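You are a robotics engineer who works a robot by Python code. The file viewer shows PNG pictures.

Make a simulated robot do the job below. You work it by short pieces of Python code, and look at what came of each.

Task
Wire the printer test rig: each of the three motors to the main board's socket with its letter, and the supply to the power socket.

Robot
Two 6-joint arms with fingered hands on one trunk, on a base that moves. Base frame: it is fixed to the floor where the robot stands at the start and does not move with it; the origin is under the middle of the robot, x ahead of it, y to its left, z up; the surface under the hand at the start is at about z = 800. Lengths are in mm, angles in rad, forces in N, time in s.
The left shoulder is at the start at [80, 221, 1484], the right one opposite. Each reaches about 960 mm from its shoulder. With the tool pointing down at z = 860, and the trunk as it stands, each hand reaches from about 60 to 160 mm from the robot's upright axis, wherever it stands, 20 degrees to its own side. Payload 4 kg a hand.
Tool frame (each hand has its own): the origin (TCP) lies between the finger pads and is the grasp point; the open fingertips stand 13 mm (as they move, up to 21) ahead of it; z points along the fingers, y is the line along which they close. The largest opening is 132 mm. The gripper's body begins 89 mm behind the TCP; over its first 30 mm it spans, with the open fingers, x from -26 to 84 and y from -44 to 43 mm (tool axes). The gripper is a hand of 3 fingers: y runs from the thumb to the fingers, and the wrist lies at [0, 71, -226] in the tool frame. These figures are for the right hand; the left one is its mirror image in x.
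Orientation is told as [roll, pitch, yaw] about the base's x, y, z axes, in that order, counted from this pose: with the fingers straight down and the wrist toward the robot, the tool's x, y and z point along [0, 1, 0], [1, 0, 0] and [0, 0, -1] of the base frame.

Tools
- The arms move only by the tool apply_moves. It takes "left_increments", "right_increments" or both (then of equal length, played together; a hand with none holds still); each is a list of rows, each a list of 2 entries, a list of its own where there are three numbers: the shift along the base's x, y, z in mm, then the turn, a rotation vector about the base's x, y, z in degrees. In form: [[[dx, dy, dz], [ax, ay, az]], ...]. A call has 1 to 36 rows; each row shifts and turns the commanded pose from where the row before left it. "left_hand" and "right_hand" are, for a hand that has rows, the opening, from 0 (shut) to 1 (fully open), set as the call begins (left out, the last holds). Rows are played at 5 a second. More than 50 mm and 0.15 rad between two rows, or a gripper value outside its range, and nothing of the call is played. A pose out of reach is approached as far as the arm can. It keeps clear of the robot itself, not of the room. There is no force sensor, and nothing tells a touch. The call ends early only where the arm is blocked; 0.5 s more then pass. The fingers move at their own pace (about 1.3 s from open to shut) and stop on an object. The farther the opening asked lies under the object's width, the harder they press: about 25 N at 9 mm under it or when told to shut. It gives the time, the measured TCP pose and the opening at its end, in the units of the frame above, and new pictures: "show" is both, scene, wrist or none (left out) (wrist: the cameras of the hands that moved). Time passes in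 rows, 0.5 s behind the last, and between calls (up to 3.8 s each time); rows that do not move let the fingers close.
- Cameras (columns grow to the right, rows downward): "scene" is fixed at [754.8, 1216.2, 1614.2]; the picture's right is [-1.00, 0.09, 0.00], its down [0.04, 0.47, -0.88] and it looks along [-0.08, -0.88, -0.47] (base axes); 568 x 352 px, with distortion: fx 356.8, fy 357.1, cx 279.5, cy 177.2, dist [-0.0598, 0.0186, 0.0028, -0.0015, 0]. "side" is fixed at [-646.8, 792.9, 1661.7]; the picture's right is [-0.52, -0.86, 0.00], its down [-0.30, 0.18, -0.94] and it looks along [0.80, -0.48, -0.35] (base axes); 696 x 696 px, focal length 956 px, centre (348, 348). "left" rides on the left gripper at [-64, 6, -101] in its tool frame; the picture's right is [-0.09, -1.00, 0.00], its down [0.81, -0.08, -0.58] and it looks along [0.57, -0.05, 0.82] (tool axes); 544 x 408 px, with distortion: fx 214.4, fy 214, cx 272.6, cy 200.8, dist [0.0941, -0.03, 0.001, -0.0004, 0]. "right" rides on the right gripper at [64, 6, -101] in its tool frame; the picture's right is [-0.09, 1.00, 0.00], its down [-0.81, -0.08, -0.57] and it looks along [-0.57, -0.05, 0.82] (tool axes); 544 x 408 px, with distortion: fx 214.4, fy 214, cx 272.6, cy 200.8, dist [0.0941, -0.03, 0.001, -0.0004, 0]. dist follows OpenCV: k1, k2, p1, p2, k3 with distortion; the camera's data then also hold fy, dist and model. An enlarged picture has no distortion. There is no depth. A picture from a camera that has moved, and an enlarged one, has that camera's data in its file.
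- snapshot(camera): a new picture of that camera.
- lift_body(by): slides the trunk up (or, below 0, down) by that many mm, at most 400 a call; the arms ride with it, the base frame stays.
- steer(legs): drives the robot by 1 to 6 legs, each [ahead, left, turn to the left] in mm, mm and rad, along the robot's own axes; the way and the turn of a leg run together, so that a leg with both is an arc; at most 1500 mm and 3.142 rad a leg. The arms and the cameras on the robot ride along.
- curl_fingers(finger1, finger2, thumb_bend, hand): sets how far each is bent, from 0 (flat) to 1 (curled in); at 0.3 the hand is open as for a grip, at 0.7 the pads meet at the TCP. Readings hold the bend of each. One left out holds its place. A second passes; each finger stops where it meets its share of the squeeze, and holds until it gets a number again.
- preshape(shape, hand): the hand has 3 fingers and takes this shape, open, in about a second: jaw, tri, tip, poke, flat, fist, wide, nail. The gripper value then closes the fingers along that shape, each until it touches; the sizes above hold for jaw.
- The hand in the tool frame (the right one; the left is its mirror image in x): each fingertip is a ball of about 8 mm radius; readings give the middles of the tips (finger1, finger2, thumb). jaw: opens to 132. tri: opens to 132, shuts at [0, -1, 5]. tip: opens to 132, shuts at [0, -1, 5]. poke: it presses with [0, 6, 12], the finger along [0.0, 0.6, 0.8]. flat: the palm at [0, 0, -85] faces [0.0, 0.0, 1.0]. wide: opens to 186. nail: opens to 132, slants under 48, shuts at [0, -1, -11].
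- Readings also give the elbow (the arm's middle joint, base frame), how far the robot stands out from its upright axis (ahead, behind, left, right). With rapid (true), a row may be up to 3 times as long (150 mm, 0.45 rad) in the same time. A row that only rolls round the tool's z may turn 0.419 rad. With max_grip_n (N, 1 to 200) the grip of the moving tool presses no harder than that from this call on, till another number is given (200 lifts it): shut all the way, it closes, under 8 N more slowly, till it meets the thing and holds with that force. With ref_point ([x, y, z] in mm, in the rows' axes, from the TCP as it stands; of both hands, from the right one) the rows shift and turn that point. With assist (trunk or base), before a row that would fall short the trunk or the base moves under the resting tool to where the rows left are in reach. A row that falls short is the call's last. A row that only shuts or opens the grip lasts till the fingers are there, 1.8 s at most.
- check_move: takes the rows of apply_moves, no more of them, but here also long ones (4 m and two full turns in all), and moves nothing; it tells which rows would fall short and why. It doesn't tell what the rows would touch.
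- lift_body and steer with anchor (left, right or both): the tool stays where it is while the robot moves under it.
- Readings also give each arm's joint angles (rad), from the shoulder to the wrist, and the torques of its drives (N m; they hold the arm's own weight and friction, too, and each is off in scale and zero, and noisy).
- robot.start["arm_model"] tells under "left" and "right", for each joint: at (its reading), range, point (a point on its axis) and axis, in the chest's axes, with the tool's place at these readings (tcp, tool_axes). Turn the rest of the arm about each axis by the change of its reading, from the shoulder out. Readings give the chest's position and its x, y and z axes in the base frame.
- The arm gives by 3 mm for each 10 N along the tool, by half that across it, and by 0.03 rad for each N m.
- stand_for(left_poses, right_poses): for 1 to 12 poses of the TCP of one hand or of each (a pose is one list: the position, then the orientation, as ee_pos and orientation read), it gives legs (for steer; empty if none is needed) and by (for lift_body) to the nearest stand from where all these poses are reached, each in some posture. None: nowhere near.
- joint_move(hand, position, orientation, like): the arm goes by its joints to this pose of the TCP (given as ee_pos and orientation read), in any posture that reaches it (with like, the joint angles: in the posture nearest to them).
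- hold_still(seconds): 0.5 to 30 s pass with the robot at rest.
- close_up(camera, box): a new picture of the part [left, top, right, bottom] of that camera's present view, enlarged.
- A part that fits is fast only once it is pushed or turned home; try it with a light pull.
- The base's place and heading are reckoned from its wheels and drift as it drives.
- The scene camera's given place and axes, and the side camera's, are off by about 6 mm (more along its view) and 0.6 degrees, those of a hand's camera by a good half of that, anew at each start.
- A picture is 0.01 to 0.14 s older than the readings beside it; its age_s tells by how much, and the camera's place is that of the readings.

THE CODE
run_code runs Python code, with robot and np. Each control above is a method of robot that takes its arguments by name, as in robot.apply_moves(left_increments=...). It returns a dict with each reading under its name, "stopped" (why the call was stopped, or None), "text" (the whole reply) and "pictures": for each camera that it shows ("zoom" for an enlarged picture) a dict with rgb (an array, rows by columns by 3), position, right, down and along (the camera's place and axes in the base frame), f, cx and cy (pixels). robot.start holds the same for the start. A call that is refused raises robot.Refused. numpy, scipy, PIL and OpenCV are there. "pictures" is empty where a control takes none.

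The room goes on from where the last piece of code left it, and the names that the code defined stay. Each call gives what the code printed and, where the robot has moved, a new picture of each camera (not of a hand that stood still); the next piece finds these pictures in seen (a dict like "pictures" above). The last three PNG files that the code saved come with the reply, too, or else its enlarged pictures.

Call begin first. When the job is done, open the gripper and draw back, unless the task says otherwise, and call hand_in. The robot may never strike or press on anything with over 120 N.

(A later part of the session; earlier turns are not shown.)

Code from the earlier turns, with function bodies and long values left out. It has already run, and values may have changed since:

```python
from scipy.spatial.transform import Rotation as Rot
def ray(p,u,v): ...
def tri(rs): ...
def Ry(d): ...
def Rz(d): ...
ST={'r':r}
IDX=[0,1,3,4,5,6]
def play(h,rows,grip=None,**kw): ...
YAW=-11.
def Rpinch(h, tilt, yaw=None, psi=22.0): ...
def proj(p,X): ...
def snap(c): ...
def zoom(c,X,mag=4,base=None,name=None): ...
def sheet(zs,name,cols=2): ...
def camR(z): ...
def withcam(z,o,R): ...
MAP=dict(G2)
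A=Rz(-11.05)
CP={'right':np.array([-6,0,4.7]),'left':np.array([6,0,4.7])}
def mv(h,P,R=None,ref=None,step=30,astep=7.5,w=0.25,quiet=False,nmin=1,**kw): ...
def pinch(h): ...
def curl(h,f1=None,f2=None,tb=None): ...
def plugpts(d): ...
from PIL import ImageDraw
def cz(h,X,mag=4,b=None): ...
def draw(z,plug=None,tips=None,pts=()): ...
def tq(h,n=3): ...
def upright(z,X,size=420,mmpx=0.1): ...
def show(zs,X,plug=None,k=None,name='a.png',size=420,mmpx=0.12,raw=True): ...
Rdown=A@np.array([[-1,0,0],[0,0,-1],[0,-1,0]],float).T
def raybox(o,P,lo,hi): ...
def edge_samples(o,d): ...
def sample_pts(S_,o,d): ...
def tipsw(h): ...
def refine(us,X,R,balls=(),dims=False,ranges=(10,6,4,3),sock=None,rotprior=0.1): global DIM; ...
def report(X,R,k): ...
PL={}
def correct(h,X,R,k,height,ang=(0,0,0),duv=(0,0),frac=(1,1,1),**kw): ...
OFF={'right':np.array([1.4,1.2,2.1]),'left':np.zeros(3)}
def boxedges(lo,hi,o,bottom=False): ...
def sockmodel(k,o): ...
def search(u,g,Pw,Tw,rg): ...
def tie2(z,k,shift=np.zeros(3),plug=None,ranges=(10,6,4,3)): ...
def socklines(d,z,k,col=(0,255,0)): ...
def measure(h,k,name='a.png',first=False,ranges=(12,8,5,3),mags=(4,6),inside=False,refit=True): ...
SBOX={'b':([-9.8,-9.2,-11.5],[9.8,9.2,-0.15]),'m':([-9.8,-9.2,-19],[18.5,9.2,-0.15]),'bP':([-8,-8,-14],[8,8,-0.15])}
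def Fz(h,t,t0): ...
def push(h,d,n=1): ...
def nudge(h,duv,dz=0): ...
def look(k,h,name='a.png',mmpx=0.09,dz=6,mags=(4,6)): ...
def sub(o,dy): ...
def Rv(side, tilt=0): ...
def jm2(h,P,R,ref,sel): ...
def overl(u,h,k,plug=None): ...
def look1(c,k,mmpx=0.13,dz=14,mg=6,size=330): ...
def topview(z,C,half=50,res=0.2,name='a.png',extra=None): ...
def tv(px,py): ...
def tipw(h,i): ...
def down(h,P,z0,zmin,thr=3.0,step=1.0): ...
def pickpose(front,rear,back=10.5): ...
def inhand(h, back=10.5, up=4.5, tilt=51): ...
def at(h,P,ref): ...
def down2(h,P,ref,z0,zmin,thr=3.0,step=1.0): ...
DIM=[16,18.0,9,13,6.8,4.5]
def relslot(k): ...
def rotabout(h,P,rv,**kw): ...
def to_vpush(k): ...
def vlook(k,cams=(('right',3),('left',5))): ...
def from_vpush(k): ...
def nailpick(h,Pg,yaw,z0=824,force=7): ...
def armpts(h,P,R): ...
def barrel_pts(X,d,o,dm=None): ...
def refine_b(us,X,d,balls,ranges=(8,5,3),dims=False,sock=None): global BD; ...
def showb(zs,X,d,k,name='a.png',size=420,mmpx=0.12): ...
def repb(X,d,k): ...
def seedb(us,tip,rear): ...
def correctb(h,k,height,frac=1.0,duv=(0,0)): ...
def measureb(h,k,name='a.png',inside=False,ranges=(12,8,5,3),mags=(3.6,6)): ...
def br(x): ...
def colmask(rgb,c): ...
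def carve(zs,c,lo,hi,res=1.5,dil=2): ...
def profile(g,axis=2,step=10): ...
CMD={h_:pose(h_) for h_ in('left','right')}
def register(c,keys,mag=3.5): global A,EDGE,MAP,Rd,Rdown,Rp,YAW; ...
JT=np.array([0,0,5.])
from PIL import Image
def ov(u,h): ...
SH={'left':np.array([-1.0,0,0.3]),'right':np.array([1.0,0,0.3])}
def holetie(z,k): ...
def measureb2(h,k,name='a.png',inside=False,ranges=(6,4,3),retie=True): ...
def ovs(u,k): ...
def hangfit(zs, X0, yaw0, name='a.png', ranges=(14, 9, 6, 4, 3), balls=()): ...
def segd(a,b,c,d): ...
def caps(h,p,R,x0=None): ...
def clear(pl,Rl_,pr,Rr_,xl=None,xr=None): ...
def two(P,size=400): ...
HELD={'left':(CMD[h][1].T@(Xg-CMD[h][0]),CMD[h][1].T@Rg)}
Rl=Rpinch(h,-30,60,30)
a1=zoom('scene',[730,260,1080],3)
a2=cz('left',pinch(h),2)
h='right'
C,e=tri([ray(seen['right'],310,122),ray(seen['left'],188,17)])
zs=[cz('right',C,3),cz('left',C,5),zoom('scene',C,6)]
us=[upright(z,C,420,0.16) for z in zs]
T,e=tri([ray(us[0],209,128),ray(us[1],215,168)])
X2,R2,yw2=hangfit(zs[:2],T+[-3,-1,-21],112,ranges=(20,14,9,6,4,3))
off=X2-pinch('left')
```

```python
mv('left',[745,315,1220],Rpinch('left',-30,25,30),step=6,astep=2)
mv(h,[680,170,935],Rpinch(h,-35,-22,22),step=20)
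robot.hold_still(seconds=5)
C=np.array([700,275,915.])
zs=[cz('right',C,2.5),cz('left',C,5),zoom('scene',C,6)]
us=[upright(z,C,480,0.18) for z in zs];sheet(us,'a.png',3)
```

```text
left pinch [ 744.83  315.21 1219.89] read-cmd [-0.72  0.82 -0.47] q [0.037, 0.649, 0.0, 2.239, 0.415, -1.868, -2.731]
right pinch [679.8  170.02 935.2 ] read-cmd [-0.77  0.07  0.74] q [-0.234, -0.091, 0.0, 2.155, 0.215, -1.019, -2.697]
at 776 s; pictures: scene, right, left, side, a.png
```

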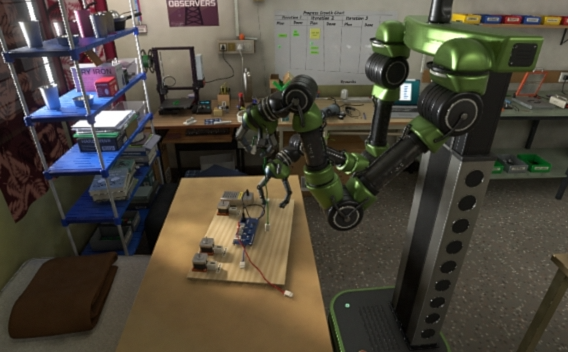

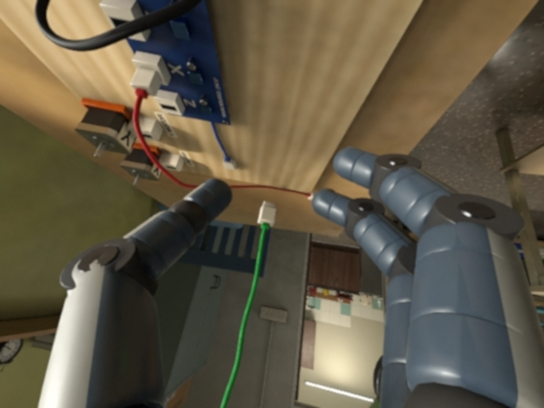

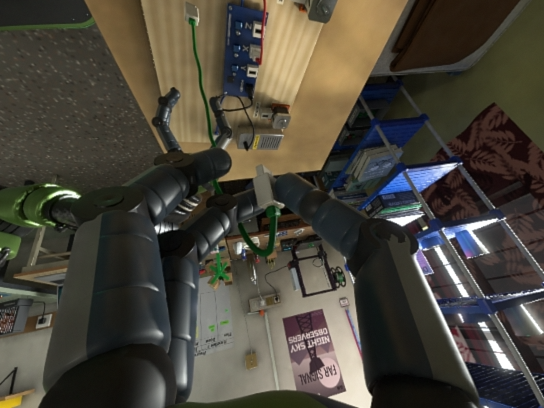

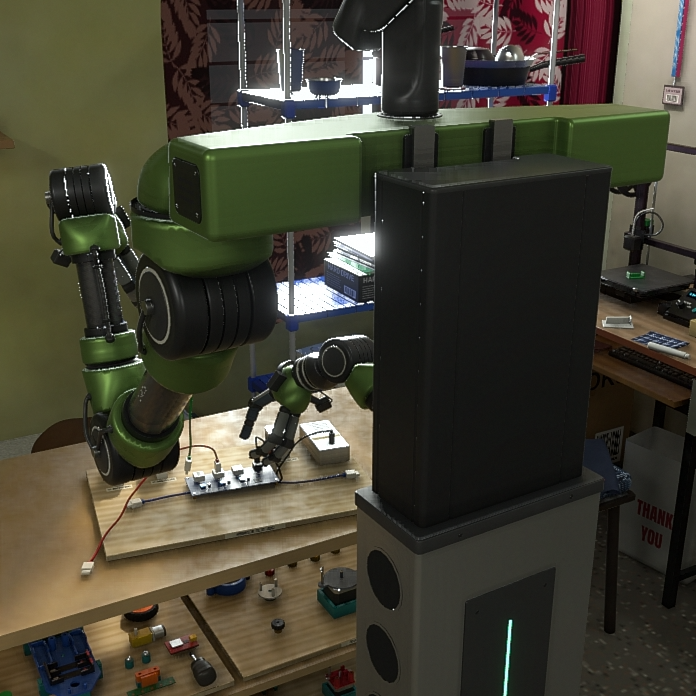

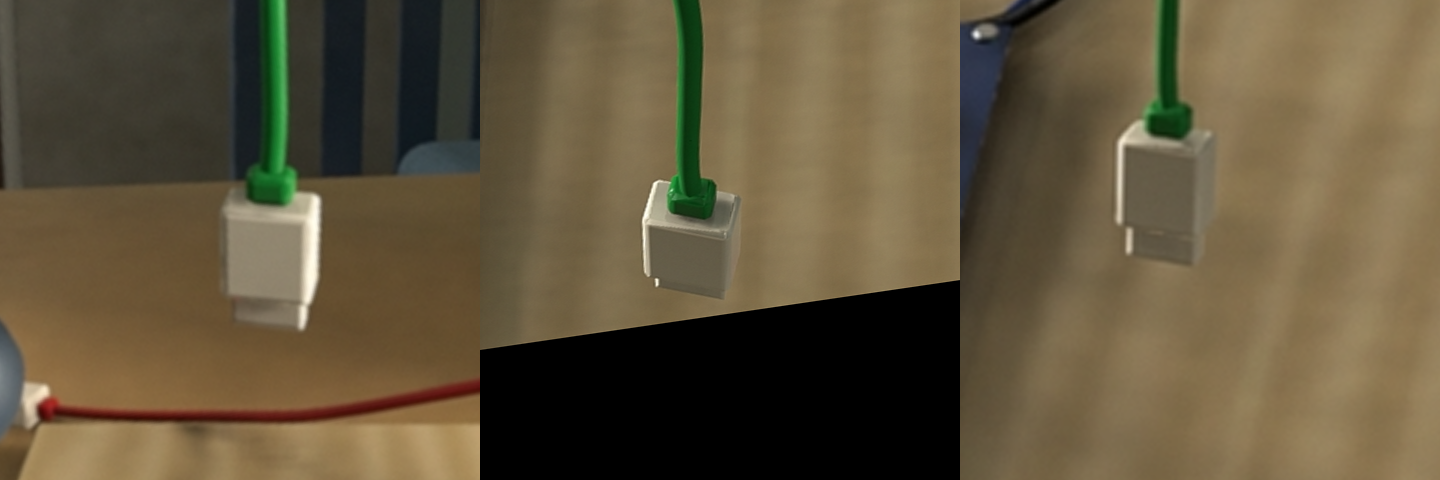

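```python
def hang2(zs,us,relief,tip,yaw0,name='a.png',balls=()):
    W=us[0]['rgb'].shape[1]
    rs=[ray(u,p[0]-i*W,p[1]) for i,(u,p) in enumerate(zip(us,relief))];T,e=tri(rs)
    o,d=rs[0];T0=o+d*((T-o)@d);o,d=rs[1];sh=T0-(o+d*((T0-o)@d))
    z1=withcam(zs[1],zs[1]['position']+sh,camR(zs[1]))
    r2=[ray(u,p[0]-i*W,p[1]) for i,(u,p) in enumerate(zip(us,tip))];r2[1]=(r2[1][0]+sh,r2[1][1]);B,e2=tri(r2)
    ax=(B-T0)/np.linalg.norm(B-T0);print('shift',sh,'len',np.linalg.norm(B-T0).round(1),'axis',ax,e2)
    R=Rot.from_rotvec(np.cross([0,0,-1.],ax)*0.7).as_matrix()@Rz(yaw0-YAW-90)@Rdown;X=T0+R[:,1]*21
    z=[zs[0],z1];X,R=refine([upright(q,X,500,0.11) for q in z],X,R,balls,ranges=(14,9,6,4,3),rotprior=0.2)
    n=R[:,2];yw=(np.degrees(np.arctan2(n[1],n[0]))+45)%180-45
    print('X',X,'normal yaw',yw.round(1),'axis',R[:,1]);show(z,X+[0,0,8],(X,R),None,name,400,0.12,raw=False);return X,R,yw,sh
X2,R2,yw2,sh=hang2(zs[:2],us[:2],[(271,185),(692,197)],[(269,325),(691,288)],72)
```

```text
shift [ 0.59 -0.13  0.02] len 28.9 axis [ 0.05  0.2  -0.98] [0.2, 0.2]
edges [166, 121] median res px 0.36 
X [706.09 275.01 905.65] normal yaw 73.6 axis [ 0.03  0.2  -0.98]
at 776 s; pictures: a.png
```

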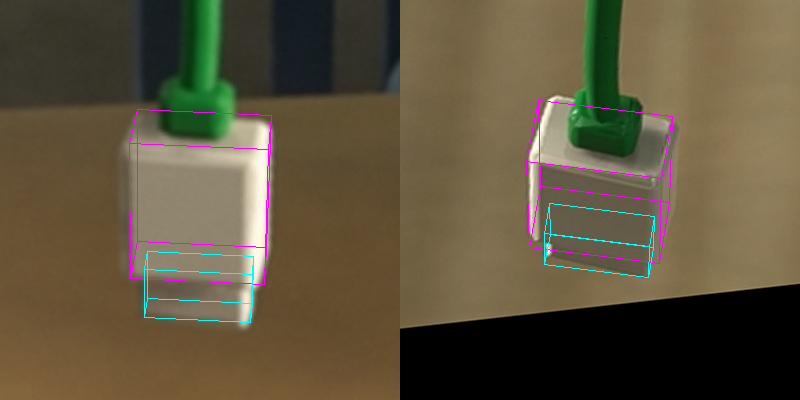

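```python
def graspR(h,Rpl,tilt,psi,wide=False):
    base=Rpinch(h,-tilt,YAW+(90 if wide else 0),psi);o=[Rpl@Q@Rdown.T@base for Q in (np.eye(3),Ry(180))]
    return min(o,key=lambda R:Rot.from_matrix(R@CMD[h][1].T).magnitude())
Rr=graspR(h,R2,33,23.5);P2=X2-R2[:,1]*12-OFF[h]
print(clear(*CMD['left'],P2-Rr@CP[h],Rr))
curl(h,0.5,0.59,0.60)
nb=R2[:,2]*np.sign(R2[1,2])
mv(h,P2-nb*25,Rr,step=15,quiet=True)
mv(h,P2,Rr,step=6)
robot.hold_still(seconds=1)
zs=[cz('right',P2,3),cz('left',P2,6)];zs[1]=withcam(zs[1],zs[1]['position']+sh,camR(zs[1]))
X2,R2=refine([upright(q,X2,500,0.11) for q in zs],X2,R2,[t+OFF[h] for t in tipsw(h)],ranges=(14,9,6,4,3),rotprior=0.2)
print(X2,R2[:,1],'pinch in plug frame',R2.T@(pinch(h)+OFF[h]-X2))
sheet([draw(upright(z,P2,500,0.14),(X2,R2),h) for z in zs],'a.png',2)
```

```text
([(196, 'tip', 'wrist'), (201, 'fing', 'wrist')], [0.05, 0.64, 2.23, 0.43, -1.86, -2.74], [-0.38, 0.02, 1.89, 0.32, -0.76, -2.68])
right tips [[11.6, 41.2, 5.5], [-12.2, 26.1, 5.3], [-1.0, -26.6, 4.0]] [0.5, 0.59, 0.6]
right pinch [705.31 271.96 916.19] read-cmd [ 0.28  0.32 -0.79] q [-0.377, 0.009, 0.0, 1.906, 0.319, -0.768, -2.681]
edges [155, 140] median res px 0.22 
[705.5  275.1  905.52] [ 0.04  0.16 -0.99] pinch in plug frame [ -0.87 -11.9    0.21]
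at 781 s; pictures: scene, right, side, a.png
```

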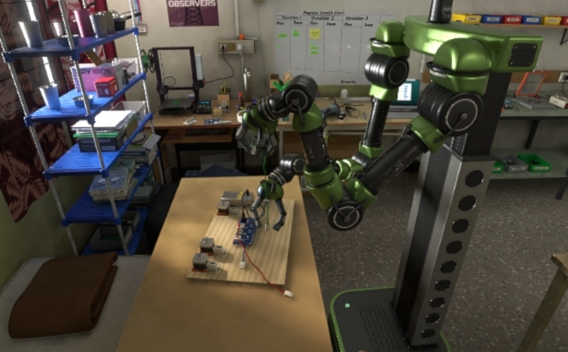

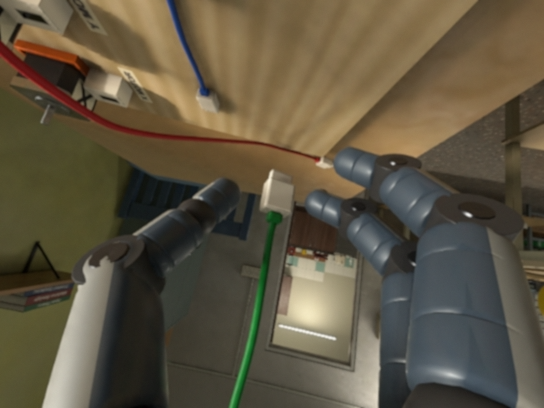

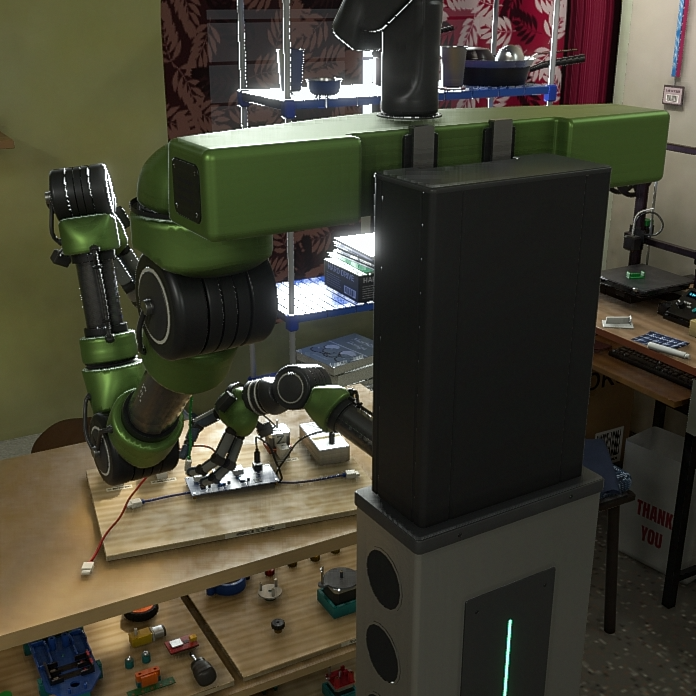

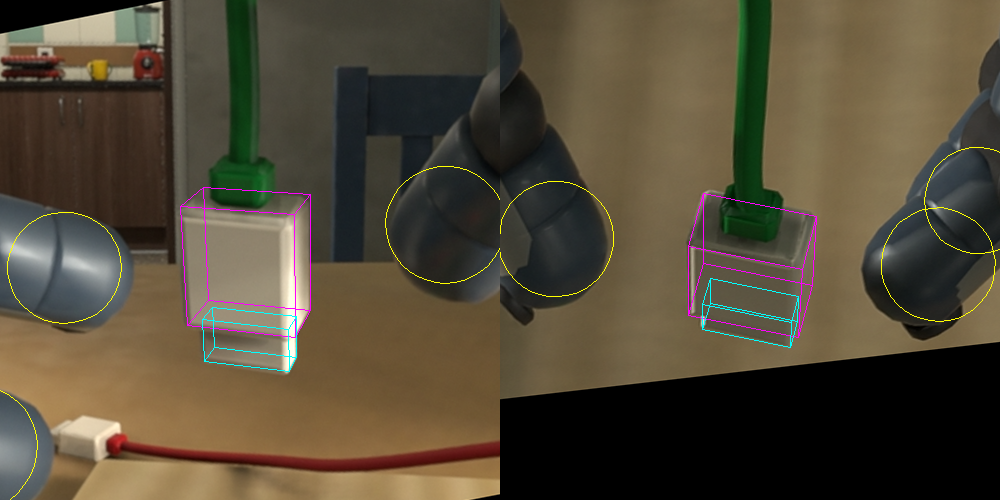

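```python
P2=X2-R2[:,1]*12.3-OFF[h]-nb*0.4
mv(h,P2,graspR(h,R2,33,23.5),quiet=True)
def two2(P,size=400):
    zs=[cz(h,P,3),cz('right' if h=='left' else 'left',P,6)];zs[1]=withcam(zs[1],zs[1]['position']+sh,camR(zs[1]));PL['zs']=zs
    return [ov(upright(z,P,size,0.14),h) for z in zs]
curl(h,None,0.625,0.635);curl(h,None,0.648,0.658)
i1=two2(P2)
curl(h,None,0.668,0.675)
i2=two2(P2)
sheet([i1[0],i2[0],i1[1],i2[1]],'a.png',2)
```

```text
right tips [[11.6, 41.2, 5.5], [-12.1, 20.4, 4.9], [0.0, -21.5, 3.6]] [0.5, 0.62, 0.62]
right tips [[11.6, 41.2, 5.5], [-12.4, 18.0, 5.9], [0.6, -18.4, 3.9]] [0.5, 0.64, 0.64]
right tips [[11.6, 41.2, 5.5], [-11.9, 13.6, 5.3], [-0.7, -13.8, 3.5]] [0.5, 0.66, 0.67]
at 785 s; pictures: scene, right, side, a.png
```

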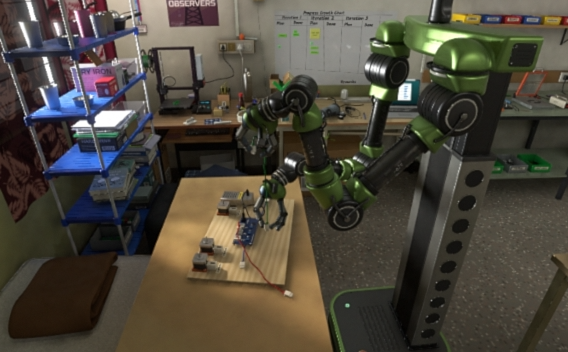

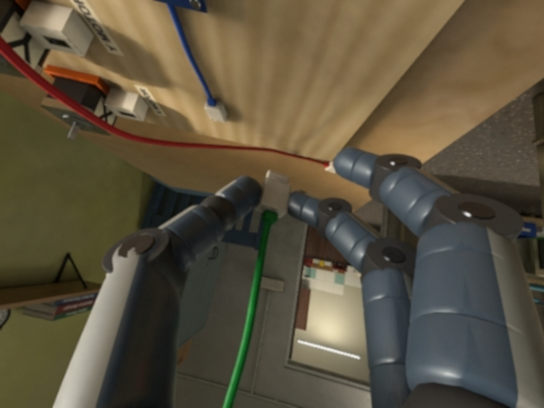

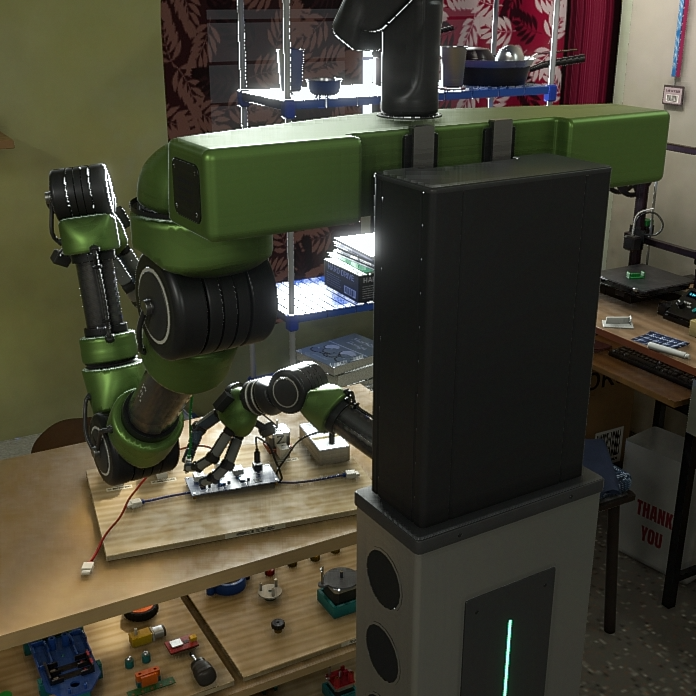

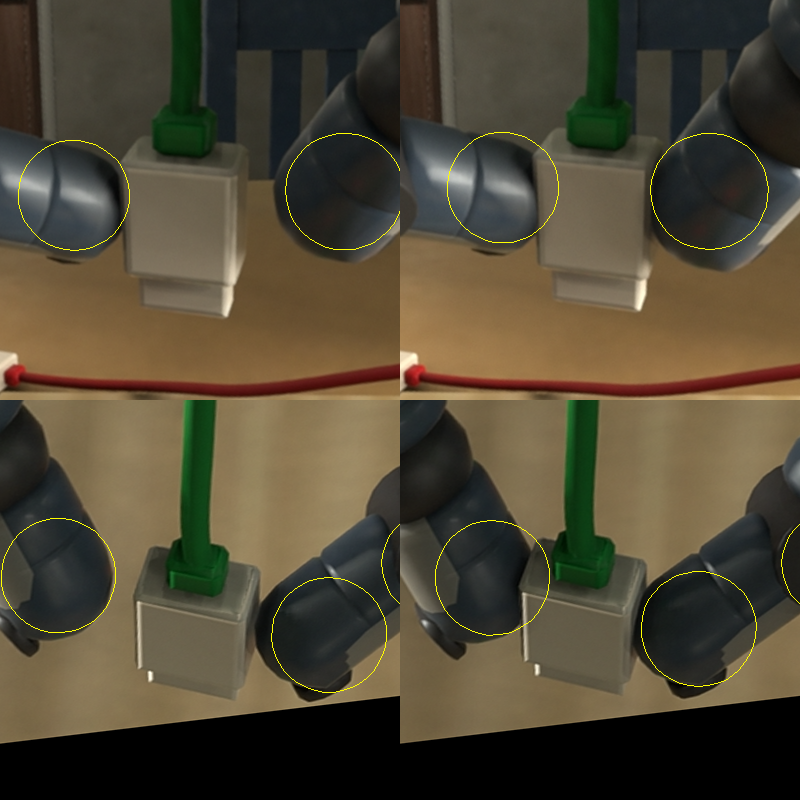

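```python
curl(h,None,0.72,0.72)
robot.hold_still(seconds=1)
i1=two2(P2)
X2,R2=refine([upright(q,X2,500,0.11) for q in PL['zs']],X2,R2,[t+OFF[h] for t in tipsw(h)],ranges=(18,12,9,6,4,3),rotprior=0.2)
print(X2,R2[:,1],'pinch in plug frame',[R2.T@(t+OFF[h]-X2) for t in tipsw(h)[1:]])
HELD['right']=(CMD[h][1].T@(X2-CMD[h][0]),CMD[h][1].T@R2)
sheet(i1+[draw(upright(z,P2,400,0.14),(X2,R2)) for z in PL['zs']],'a.png',2)
```

```text
right tips [[11.6, 41.2, 5.5], [-11.9, 15.9, 7.1], [0.2, -10.0, 5.1]] [0.5, 0.65, 0.7]
edges [62, 91] median res px 0.29 
[704.96 275.8  904.88] [ 0.08  0.14 -0.99] pinch in plug frame [array([ 15.46, -10.89,   1.83]), array([-13.15, -10.85,   0.16])]
at 787 s; pictures: scene, right, side, a.png
```

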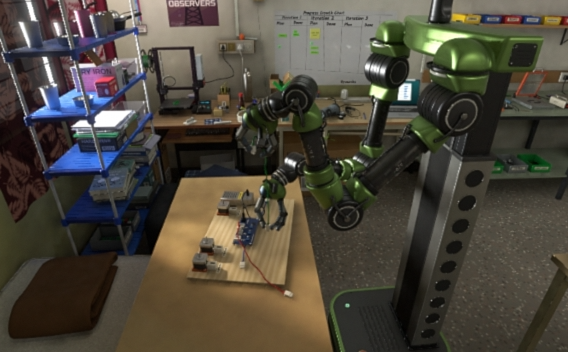

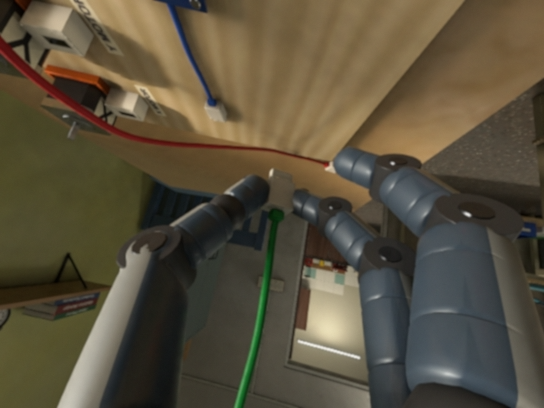

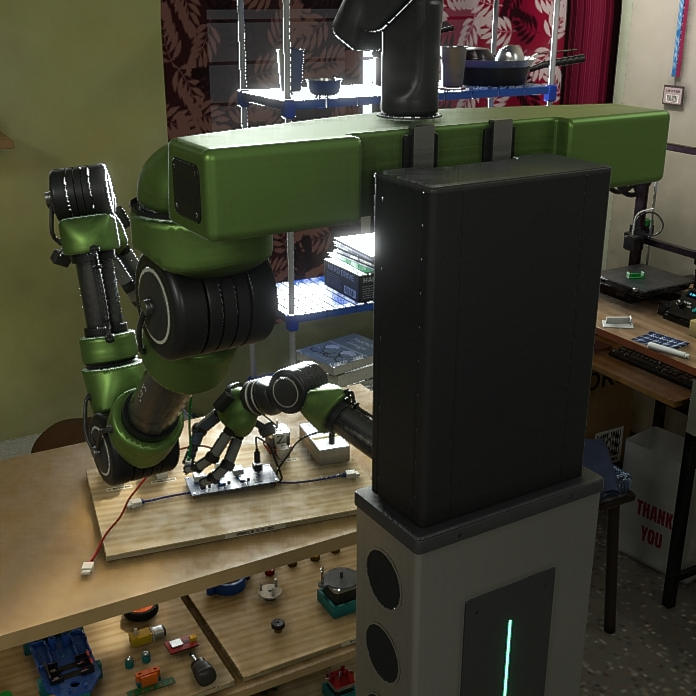

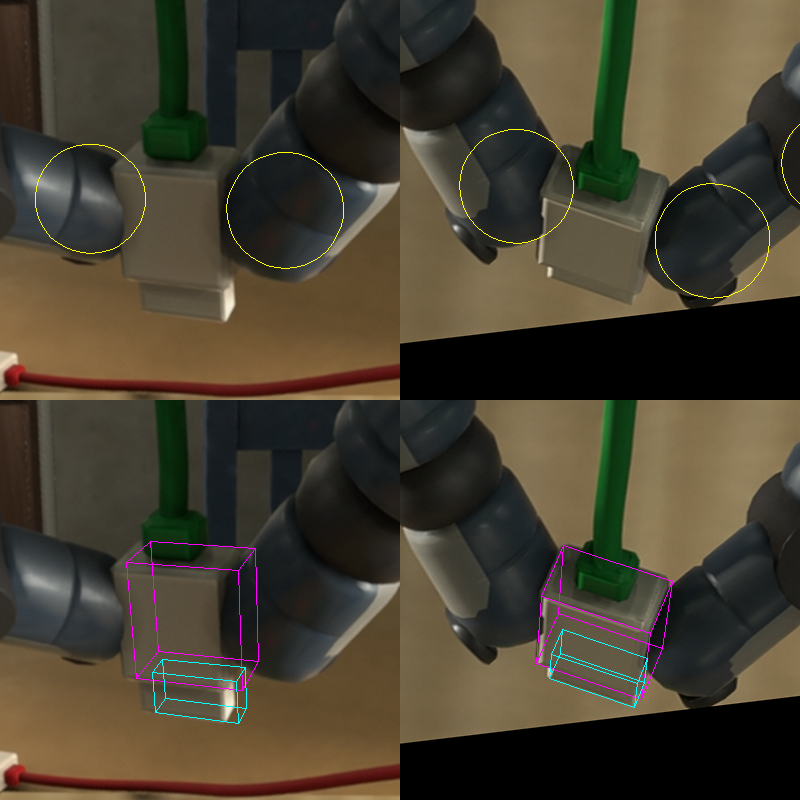

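```python
def plugat(h): 
    p,R=CMD[h];return p+R@HELD[h][0],R@HELD[h][1]
def handfor(h,Rref):
    # hand orientation near Rref that makes the held plug upright and square to the rig
    o=[Rdown@Q@HELD[h][1].T for Q in (np.eye(3),Ry(180))]
    return min(o,key=lambda R:Rot.from_matrix(R@Rref.T).magnitude())
Rm=handfor('left',Rpinch('left',-30,79,30));print(Rot.from_matrix(Rm@Rpinch('left',-30,79,30).T).as_rotvec(degrees=True))
WP=[([770,350,1150],Rpinch('left',-30,40,30),[730,200,960],Rpinch('right',-33,-28,23.5)),
    ([800,370,1070],Rpinch('left',-30,55,30),[810,140,1000],Rpinch('right',-30,-35,23.5)),
    ([850,330,980],Rpinch('left',-30,70,30),[900,120,1000],Rpinch('right',-25,-35,23.5)),
    (MAP['mY']+[0,0,55],Rm,[945,135,985],Rpinch('right',-25,-33,23.5))]
for a,Ra,b,Rb in WP: print(clear(np.array(a)-Ra@CP['left'],Ra,np.array(b)-Rb@CP['right'],Rb),np.linalg.norm(np.array(a)-b).round())
sheet([snap('scene')],'a.png',1)
```

```text
[-2.87 -2.97 -9.18]
([(179, 'fing', 'palm'), (179, 'tip', 'palm')], [0.05, 0.46, 2.23, 0.19, -1.66, -2.71], [-0.34, 0.09, 2.05, -0.0, -1.09, -2.53]) 245.0
([(191, 'fing', 'fing'), (195, 'tip', 'fing')], [-0.0, 0.31, 2.14, -0.08, -1.41, -2.55], [-0.21, 0.29, 1.92, -0.01, -1.21, -2.56]) 241.0
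([(153, 'fing', 'fing'), (159, 'fing', 'tip')], [-0.18, 0.29, 1.85, -0.49, -1.21, -2.14], [-0.16, 0.54, 1.57, -0.01, -1.16, -2.64]) 217.0
([(119, 'palm', 'fing'), (120, 'fing', 'fing')], [-0.3, 0.28, 1.56, -0.66, -0.97, -1.8], [-0.16, 0.65, 1.32, 0.02, -1.03, -2.67]) 176.0
at 787 s; pictures: a.png
```

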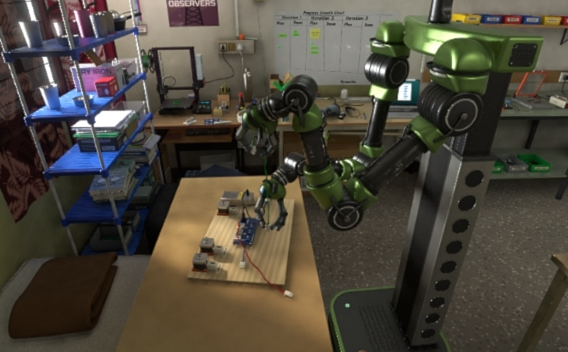

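```python
ims=[]
for i,(a,Ra,b,Rb) in enumerate(WP):
    if i==3: mv('right',b,Rb,step=15,astep=4,quiet=True)
    mv('left',a,Ra,step=15,astep=4,quiet=True)
    if i<3: mv('right',b,Rb,step=15,astep=4,quiet=True)
    if i in(1,3): ims.append(zoom('scene',[830,230,960],3.2))
robot.hold_still(seconds=1)
h='left';k='mY'
zs=[cz('left',MAP[k]+[0,0,25],2.2),cz('right',MAP[k]+[0,0,25],4)]
ims+=[draw(upright(z,MAP[k]+[0,0,25],480,0.18),plugat(h),h) for z in zs]
sheet(ims,'a.png',2)
```

```text
at 804 s; pictures: scene, right, left, side, a.png
```

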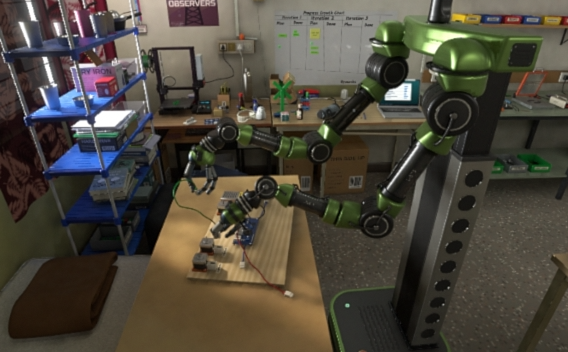

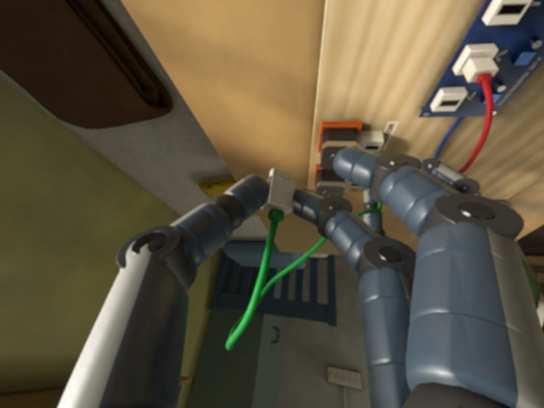

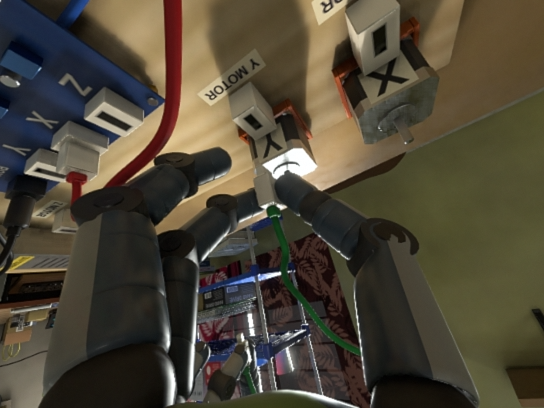

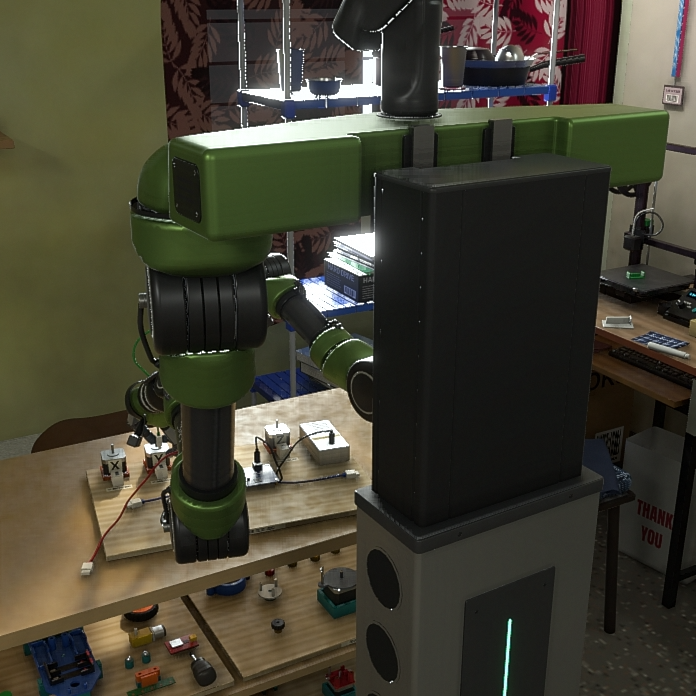

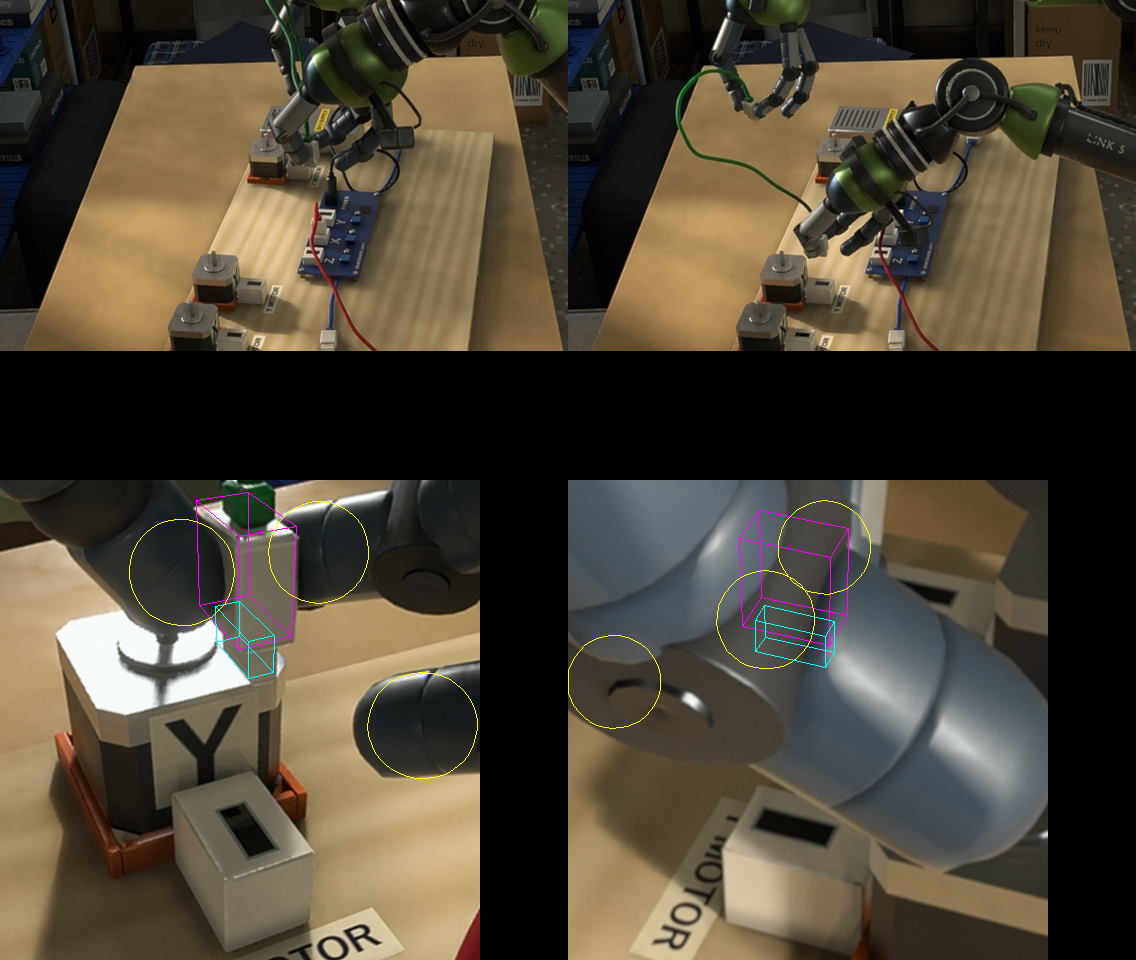

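```python
mv('right',[935,150,1005],Rpinch('right',-36,-30,23.5),step=8,astep=3,quiet=True)
X,R=plugat(h);PL['X'],PL['R']=X,R
correct(h,X,R,k,9,frac=(0,0,0),quiet=True)
robot.hold_still(seconds=0.5)
X,R=measure(h,k,first=True,mags=(3.3,6),ranges=(16,12,8,5,3))
```

```text
tie mY 0.96 [1.4  0.35 1.32]
 tie2 mY shift [1.97 0.52 1.84] n 191 med 0.52
tie mY 0.91 [1.99 1.14 0.88]
 tie2 mY shift [1.84 1.17 0.94] n 132 med 0.56
edges [113, 109] median res px 0.39 
tip rel slot (u,v,z) [0.66 1.09 8.87] angles about u,v,z [ 1.07  1.37 -3.99]
at 808 s; pictures: scene, right, left, side, a.png
```

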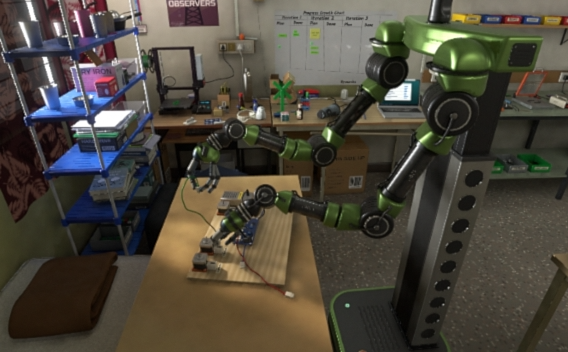

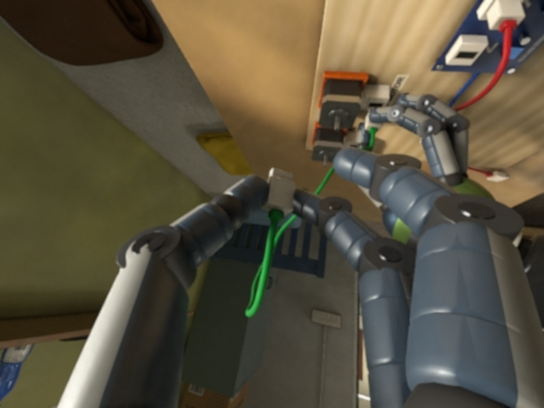

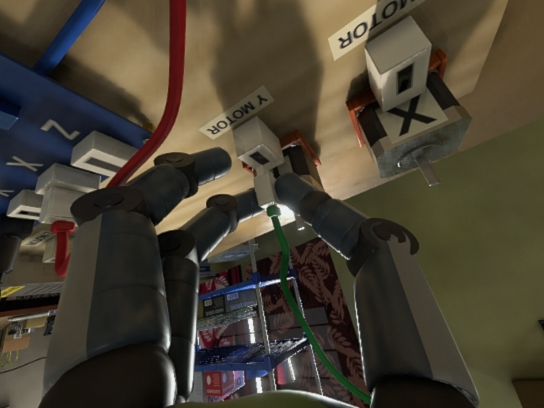

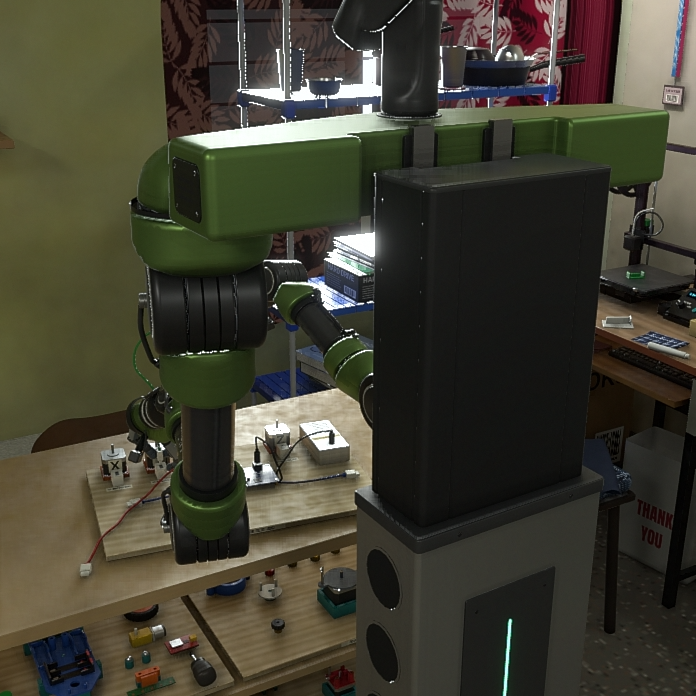

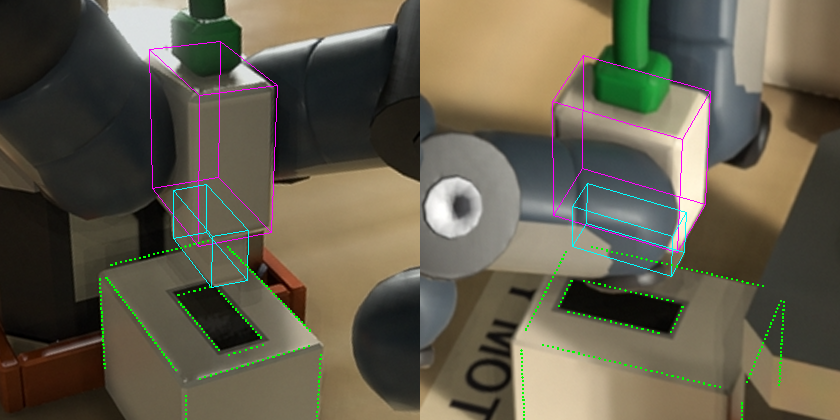

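```python
correct(h,X,R,k,1.5,quiet=True)
robot.hold_still(seconds=0.5)
X,R=measure(h,k,mags=(3.3,6),ranges=(8,5,3))
print([A.T@(t-MAP[k]+SH[h]) for t in tipsw(h)],SBOX)
```

```text
tie2 mY shift [1.3  0.6  0.82] n 138 med 0.44
 tie2 mY shift [1.74 1.22 1.  ] n 80 med 0.34
edges [112, 106] median res px 0.41 
tip rel slot (u,v,z) [ 0.41 -0.23  2.09] angles about u,v,z [-0.45 -0.64  1.36]
[array([-25.22, -18.91,   0.55]), array([  1.01, -13.13,  18.81]), array([ 1.36,  9.76, 18.56])] {'b': ([-9.8, -9.2, -11.5], [9.8, 9.2, -0.15]), 'm': ([-9.8, -9.2, -19], [18.5, 9.2, -0.15]), 'bP': ([-7.7, -7.7, -14], [7.7, 7.7, -0.15])}
at 809 s; pictures: scene, left, side, a.png
```

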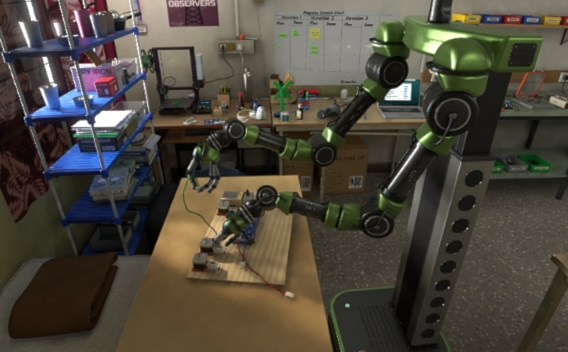

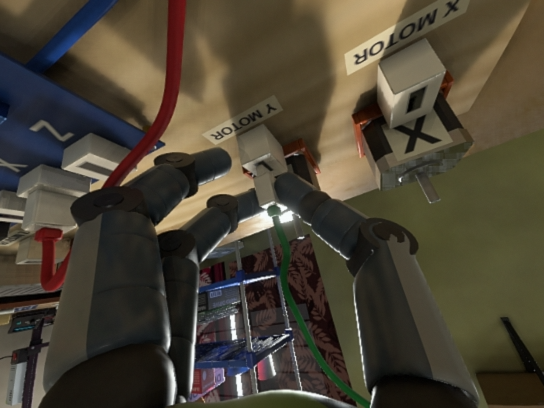

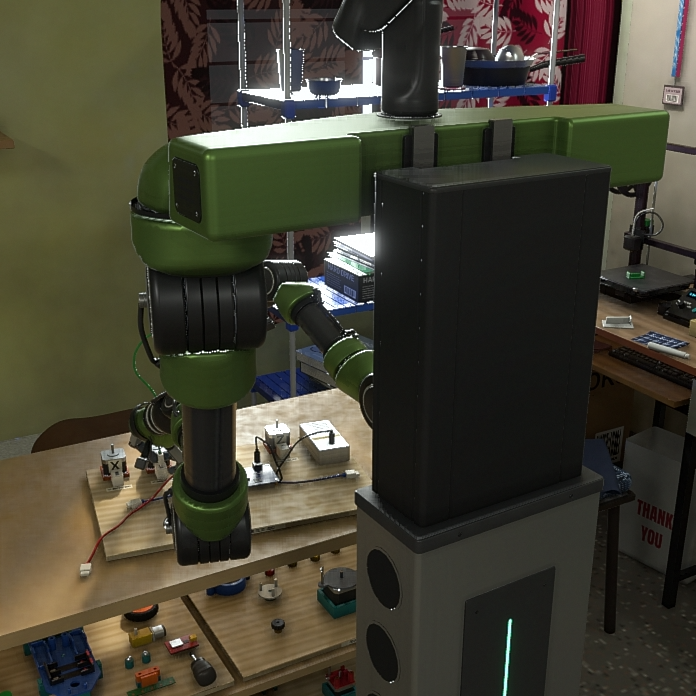

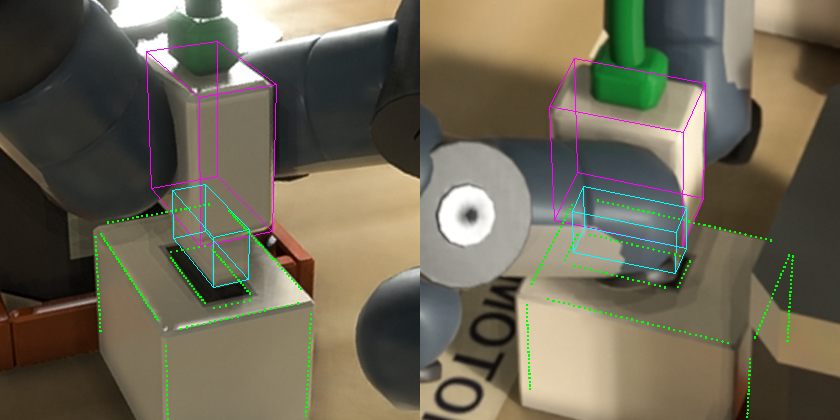

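```python
PL['t0']=tq(h,2)
nudge(h,(-0.5,0.2),-1)
for dz in (-2,-2,-2,-1.5,-1.5): nudge(h,(-0.1,0),dz)
def lookm(k,h,size=380,mmpx=0.11,dz=8):
    o='left' if h=='right' else 'right';ims=[]
    for c,mg in ((h,3.6),(o,6)):
        z=cz(c,MAP[k]+[0,0,dz],mg);z,SH[c]=tie2(z,k,SH[c],(MAP[k]+[0,0,2],Rdown),ranges=(12,8,5,3))
        u=upright(z,MAP[k]+[0,0,dz],size,mmpx);im=Image.fromarray(u['rgb']);d=ImageDraw.Draw(im);socklines(d,u,k)
        for P in plugpts(DIM).items():
            if P[0][0] in 'FR':
                a,b=proj(u,MAP[k]+Rdown@P[1])[0];d.ellipse([a-2,b-2,a+2,b+2],fill=(255,0,255))
        ims.append(np.array(im))
    return ims
sheet(lookm(k,h),'a.png')
```

```text
nudge (-0.5, 0.2) -1 read-cmd [ 0.53  0.35 -0.3 ] F [ 1.58  0.64 -0.27]
nudge (-0.1, 0) -2 read-cmd [1.24 0.89 1.6 ] F [-1.8  -0.06  3.94]
nudge (-0.1, 0) -2 read-cmd [1.06 0.21 2.71] F [-0.94  0.17  4.97]
nudge (-0.1, 0) -2 read-cmd [ 0.83 -0.67  5.11] F [-0.14  0.23  7.01]
nudge (-0.1, 0) -1.5 read-cmd [ 1.4  -0.99  3.94] F [2.52 0.66 7.28]
nudge (-0.1, 0) -1.5 read-cmd [1.39 0.12 4.46] F [2.58 0.45 9.45]
 tie2 mY shift [1.16 0.65 0.55] n 94 med 0.32
 tie2 mY shift [1.68 1.71 1.5 ] n 67 med 0.05
at 815 s; pictures: scene, left, side, a.png
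```

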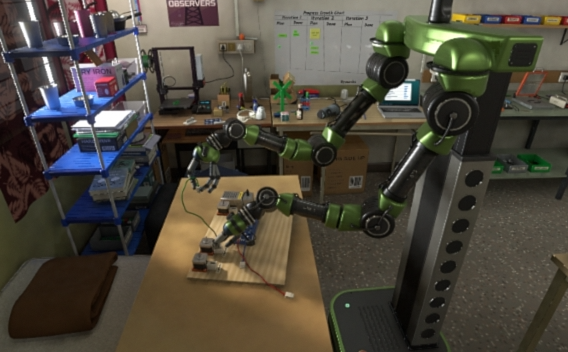

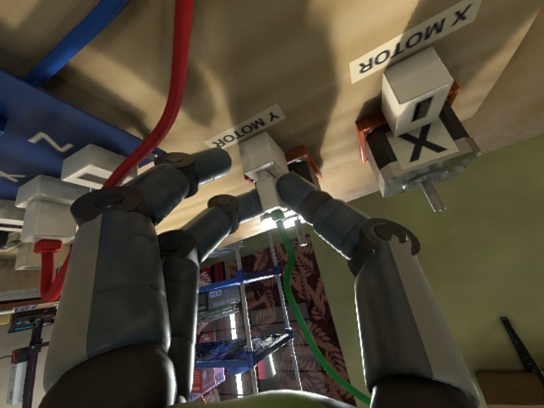

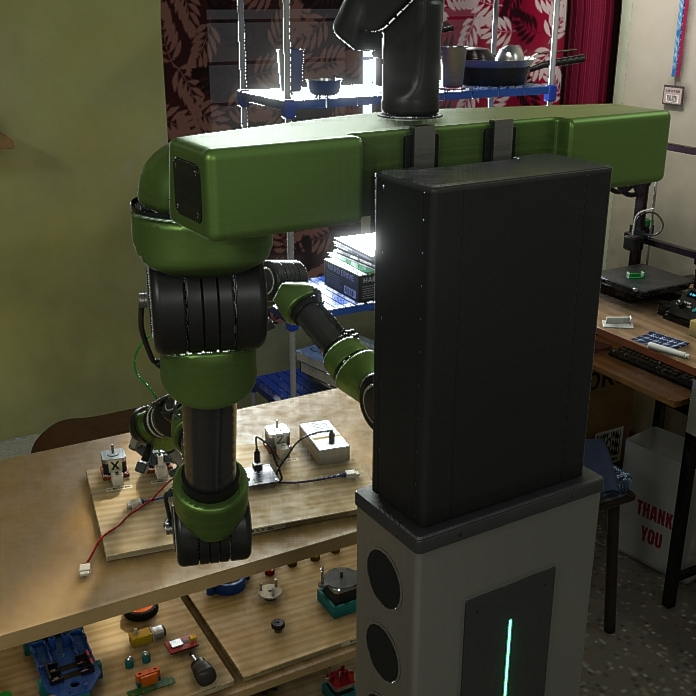

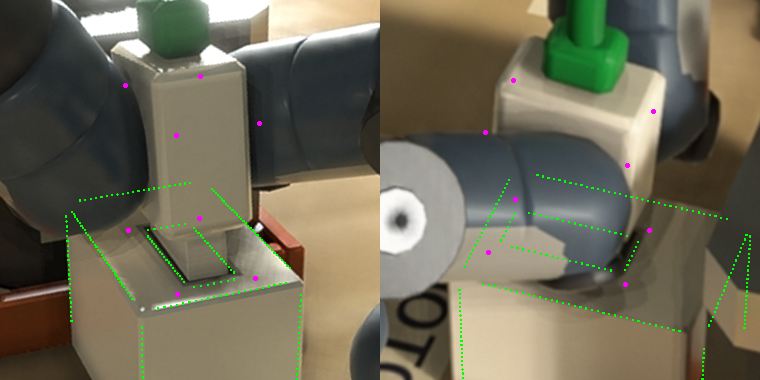

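```python
Xs=MAP[k]+A@[1.0,0.3,6.5];Rs=Rot.from_rotvec(A@[-4,6,0],degrees=True).as_matrix()@PL['R']
PL['X'],PL['R']=Xs,Rs
X,R=measure(h,k,name='b.png',mags=(3.6,6),ranges=(16,12,8,5,3),inside=True)
for dz in (3,3): nudge(h,(0.2,0),dz)
PL['X'],PL['R']=X+[0,0,1.5],R
X,R=measure(h,k,mags=(3.6,6),ranges=(16,12,8,5,3),inside=True)
print([R.T@(t+SH[h]-X) for t in tipsw(h)])
```

```text
tie2 mY shift [1.17 0.66 0.54] n 122 med 0.37
 tie2 mY shift [1.67 1.72 1.51] n 73 med 0.05
edges [103, 109] median res px 0.24 
tip rel slot (u,v,z) [-0.59  0.37 -0.72] angles about u,v,z [-2.22  4.27 -0.92]
nudge (0.2, 0) 3 read-cmd [1.3  0.04 1.52] F [4.64 1.05 4.61]
nudge (0.2, 0) 3 read-cmd [-0.39  0.36 -0.4 ] F [2.78 0.58 0.91]
 tie2 mY shift [1.11 0.72 0.39] n 117 med 0.27
 tie2 mY shift [1.75 1.69 1.47] n 77 med 0.07
edges [109, 106] median res px 0.53 
tip rel slot (u,v,z) [ 0.21 -0.12  0.02] angles about u,v,z [-0.97  1.23 -4.23]
[array([24.72, 11.57, 20.32]), array([-0.71, -8.35, 11.57]), array([-0.5 , -6.65, -9.7 ])]
at 816 s; pictures: scene, side, b.png, a.png
```

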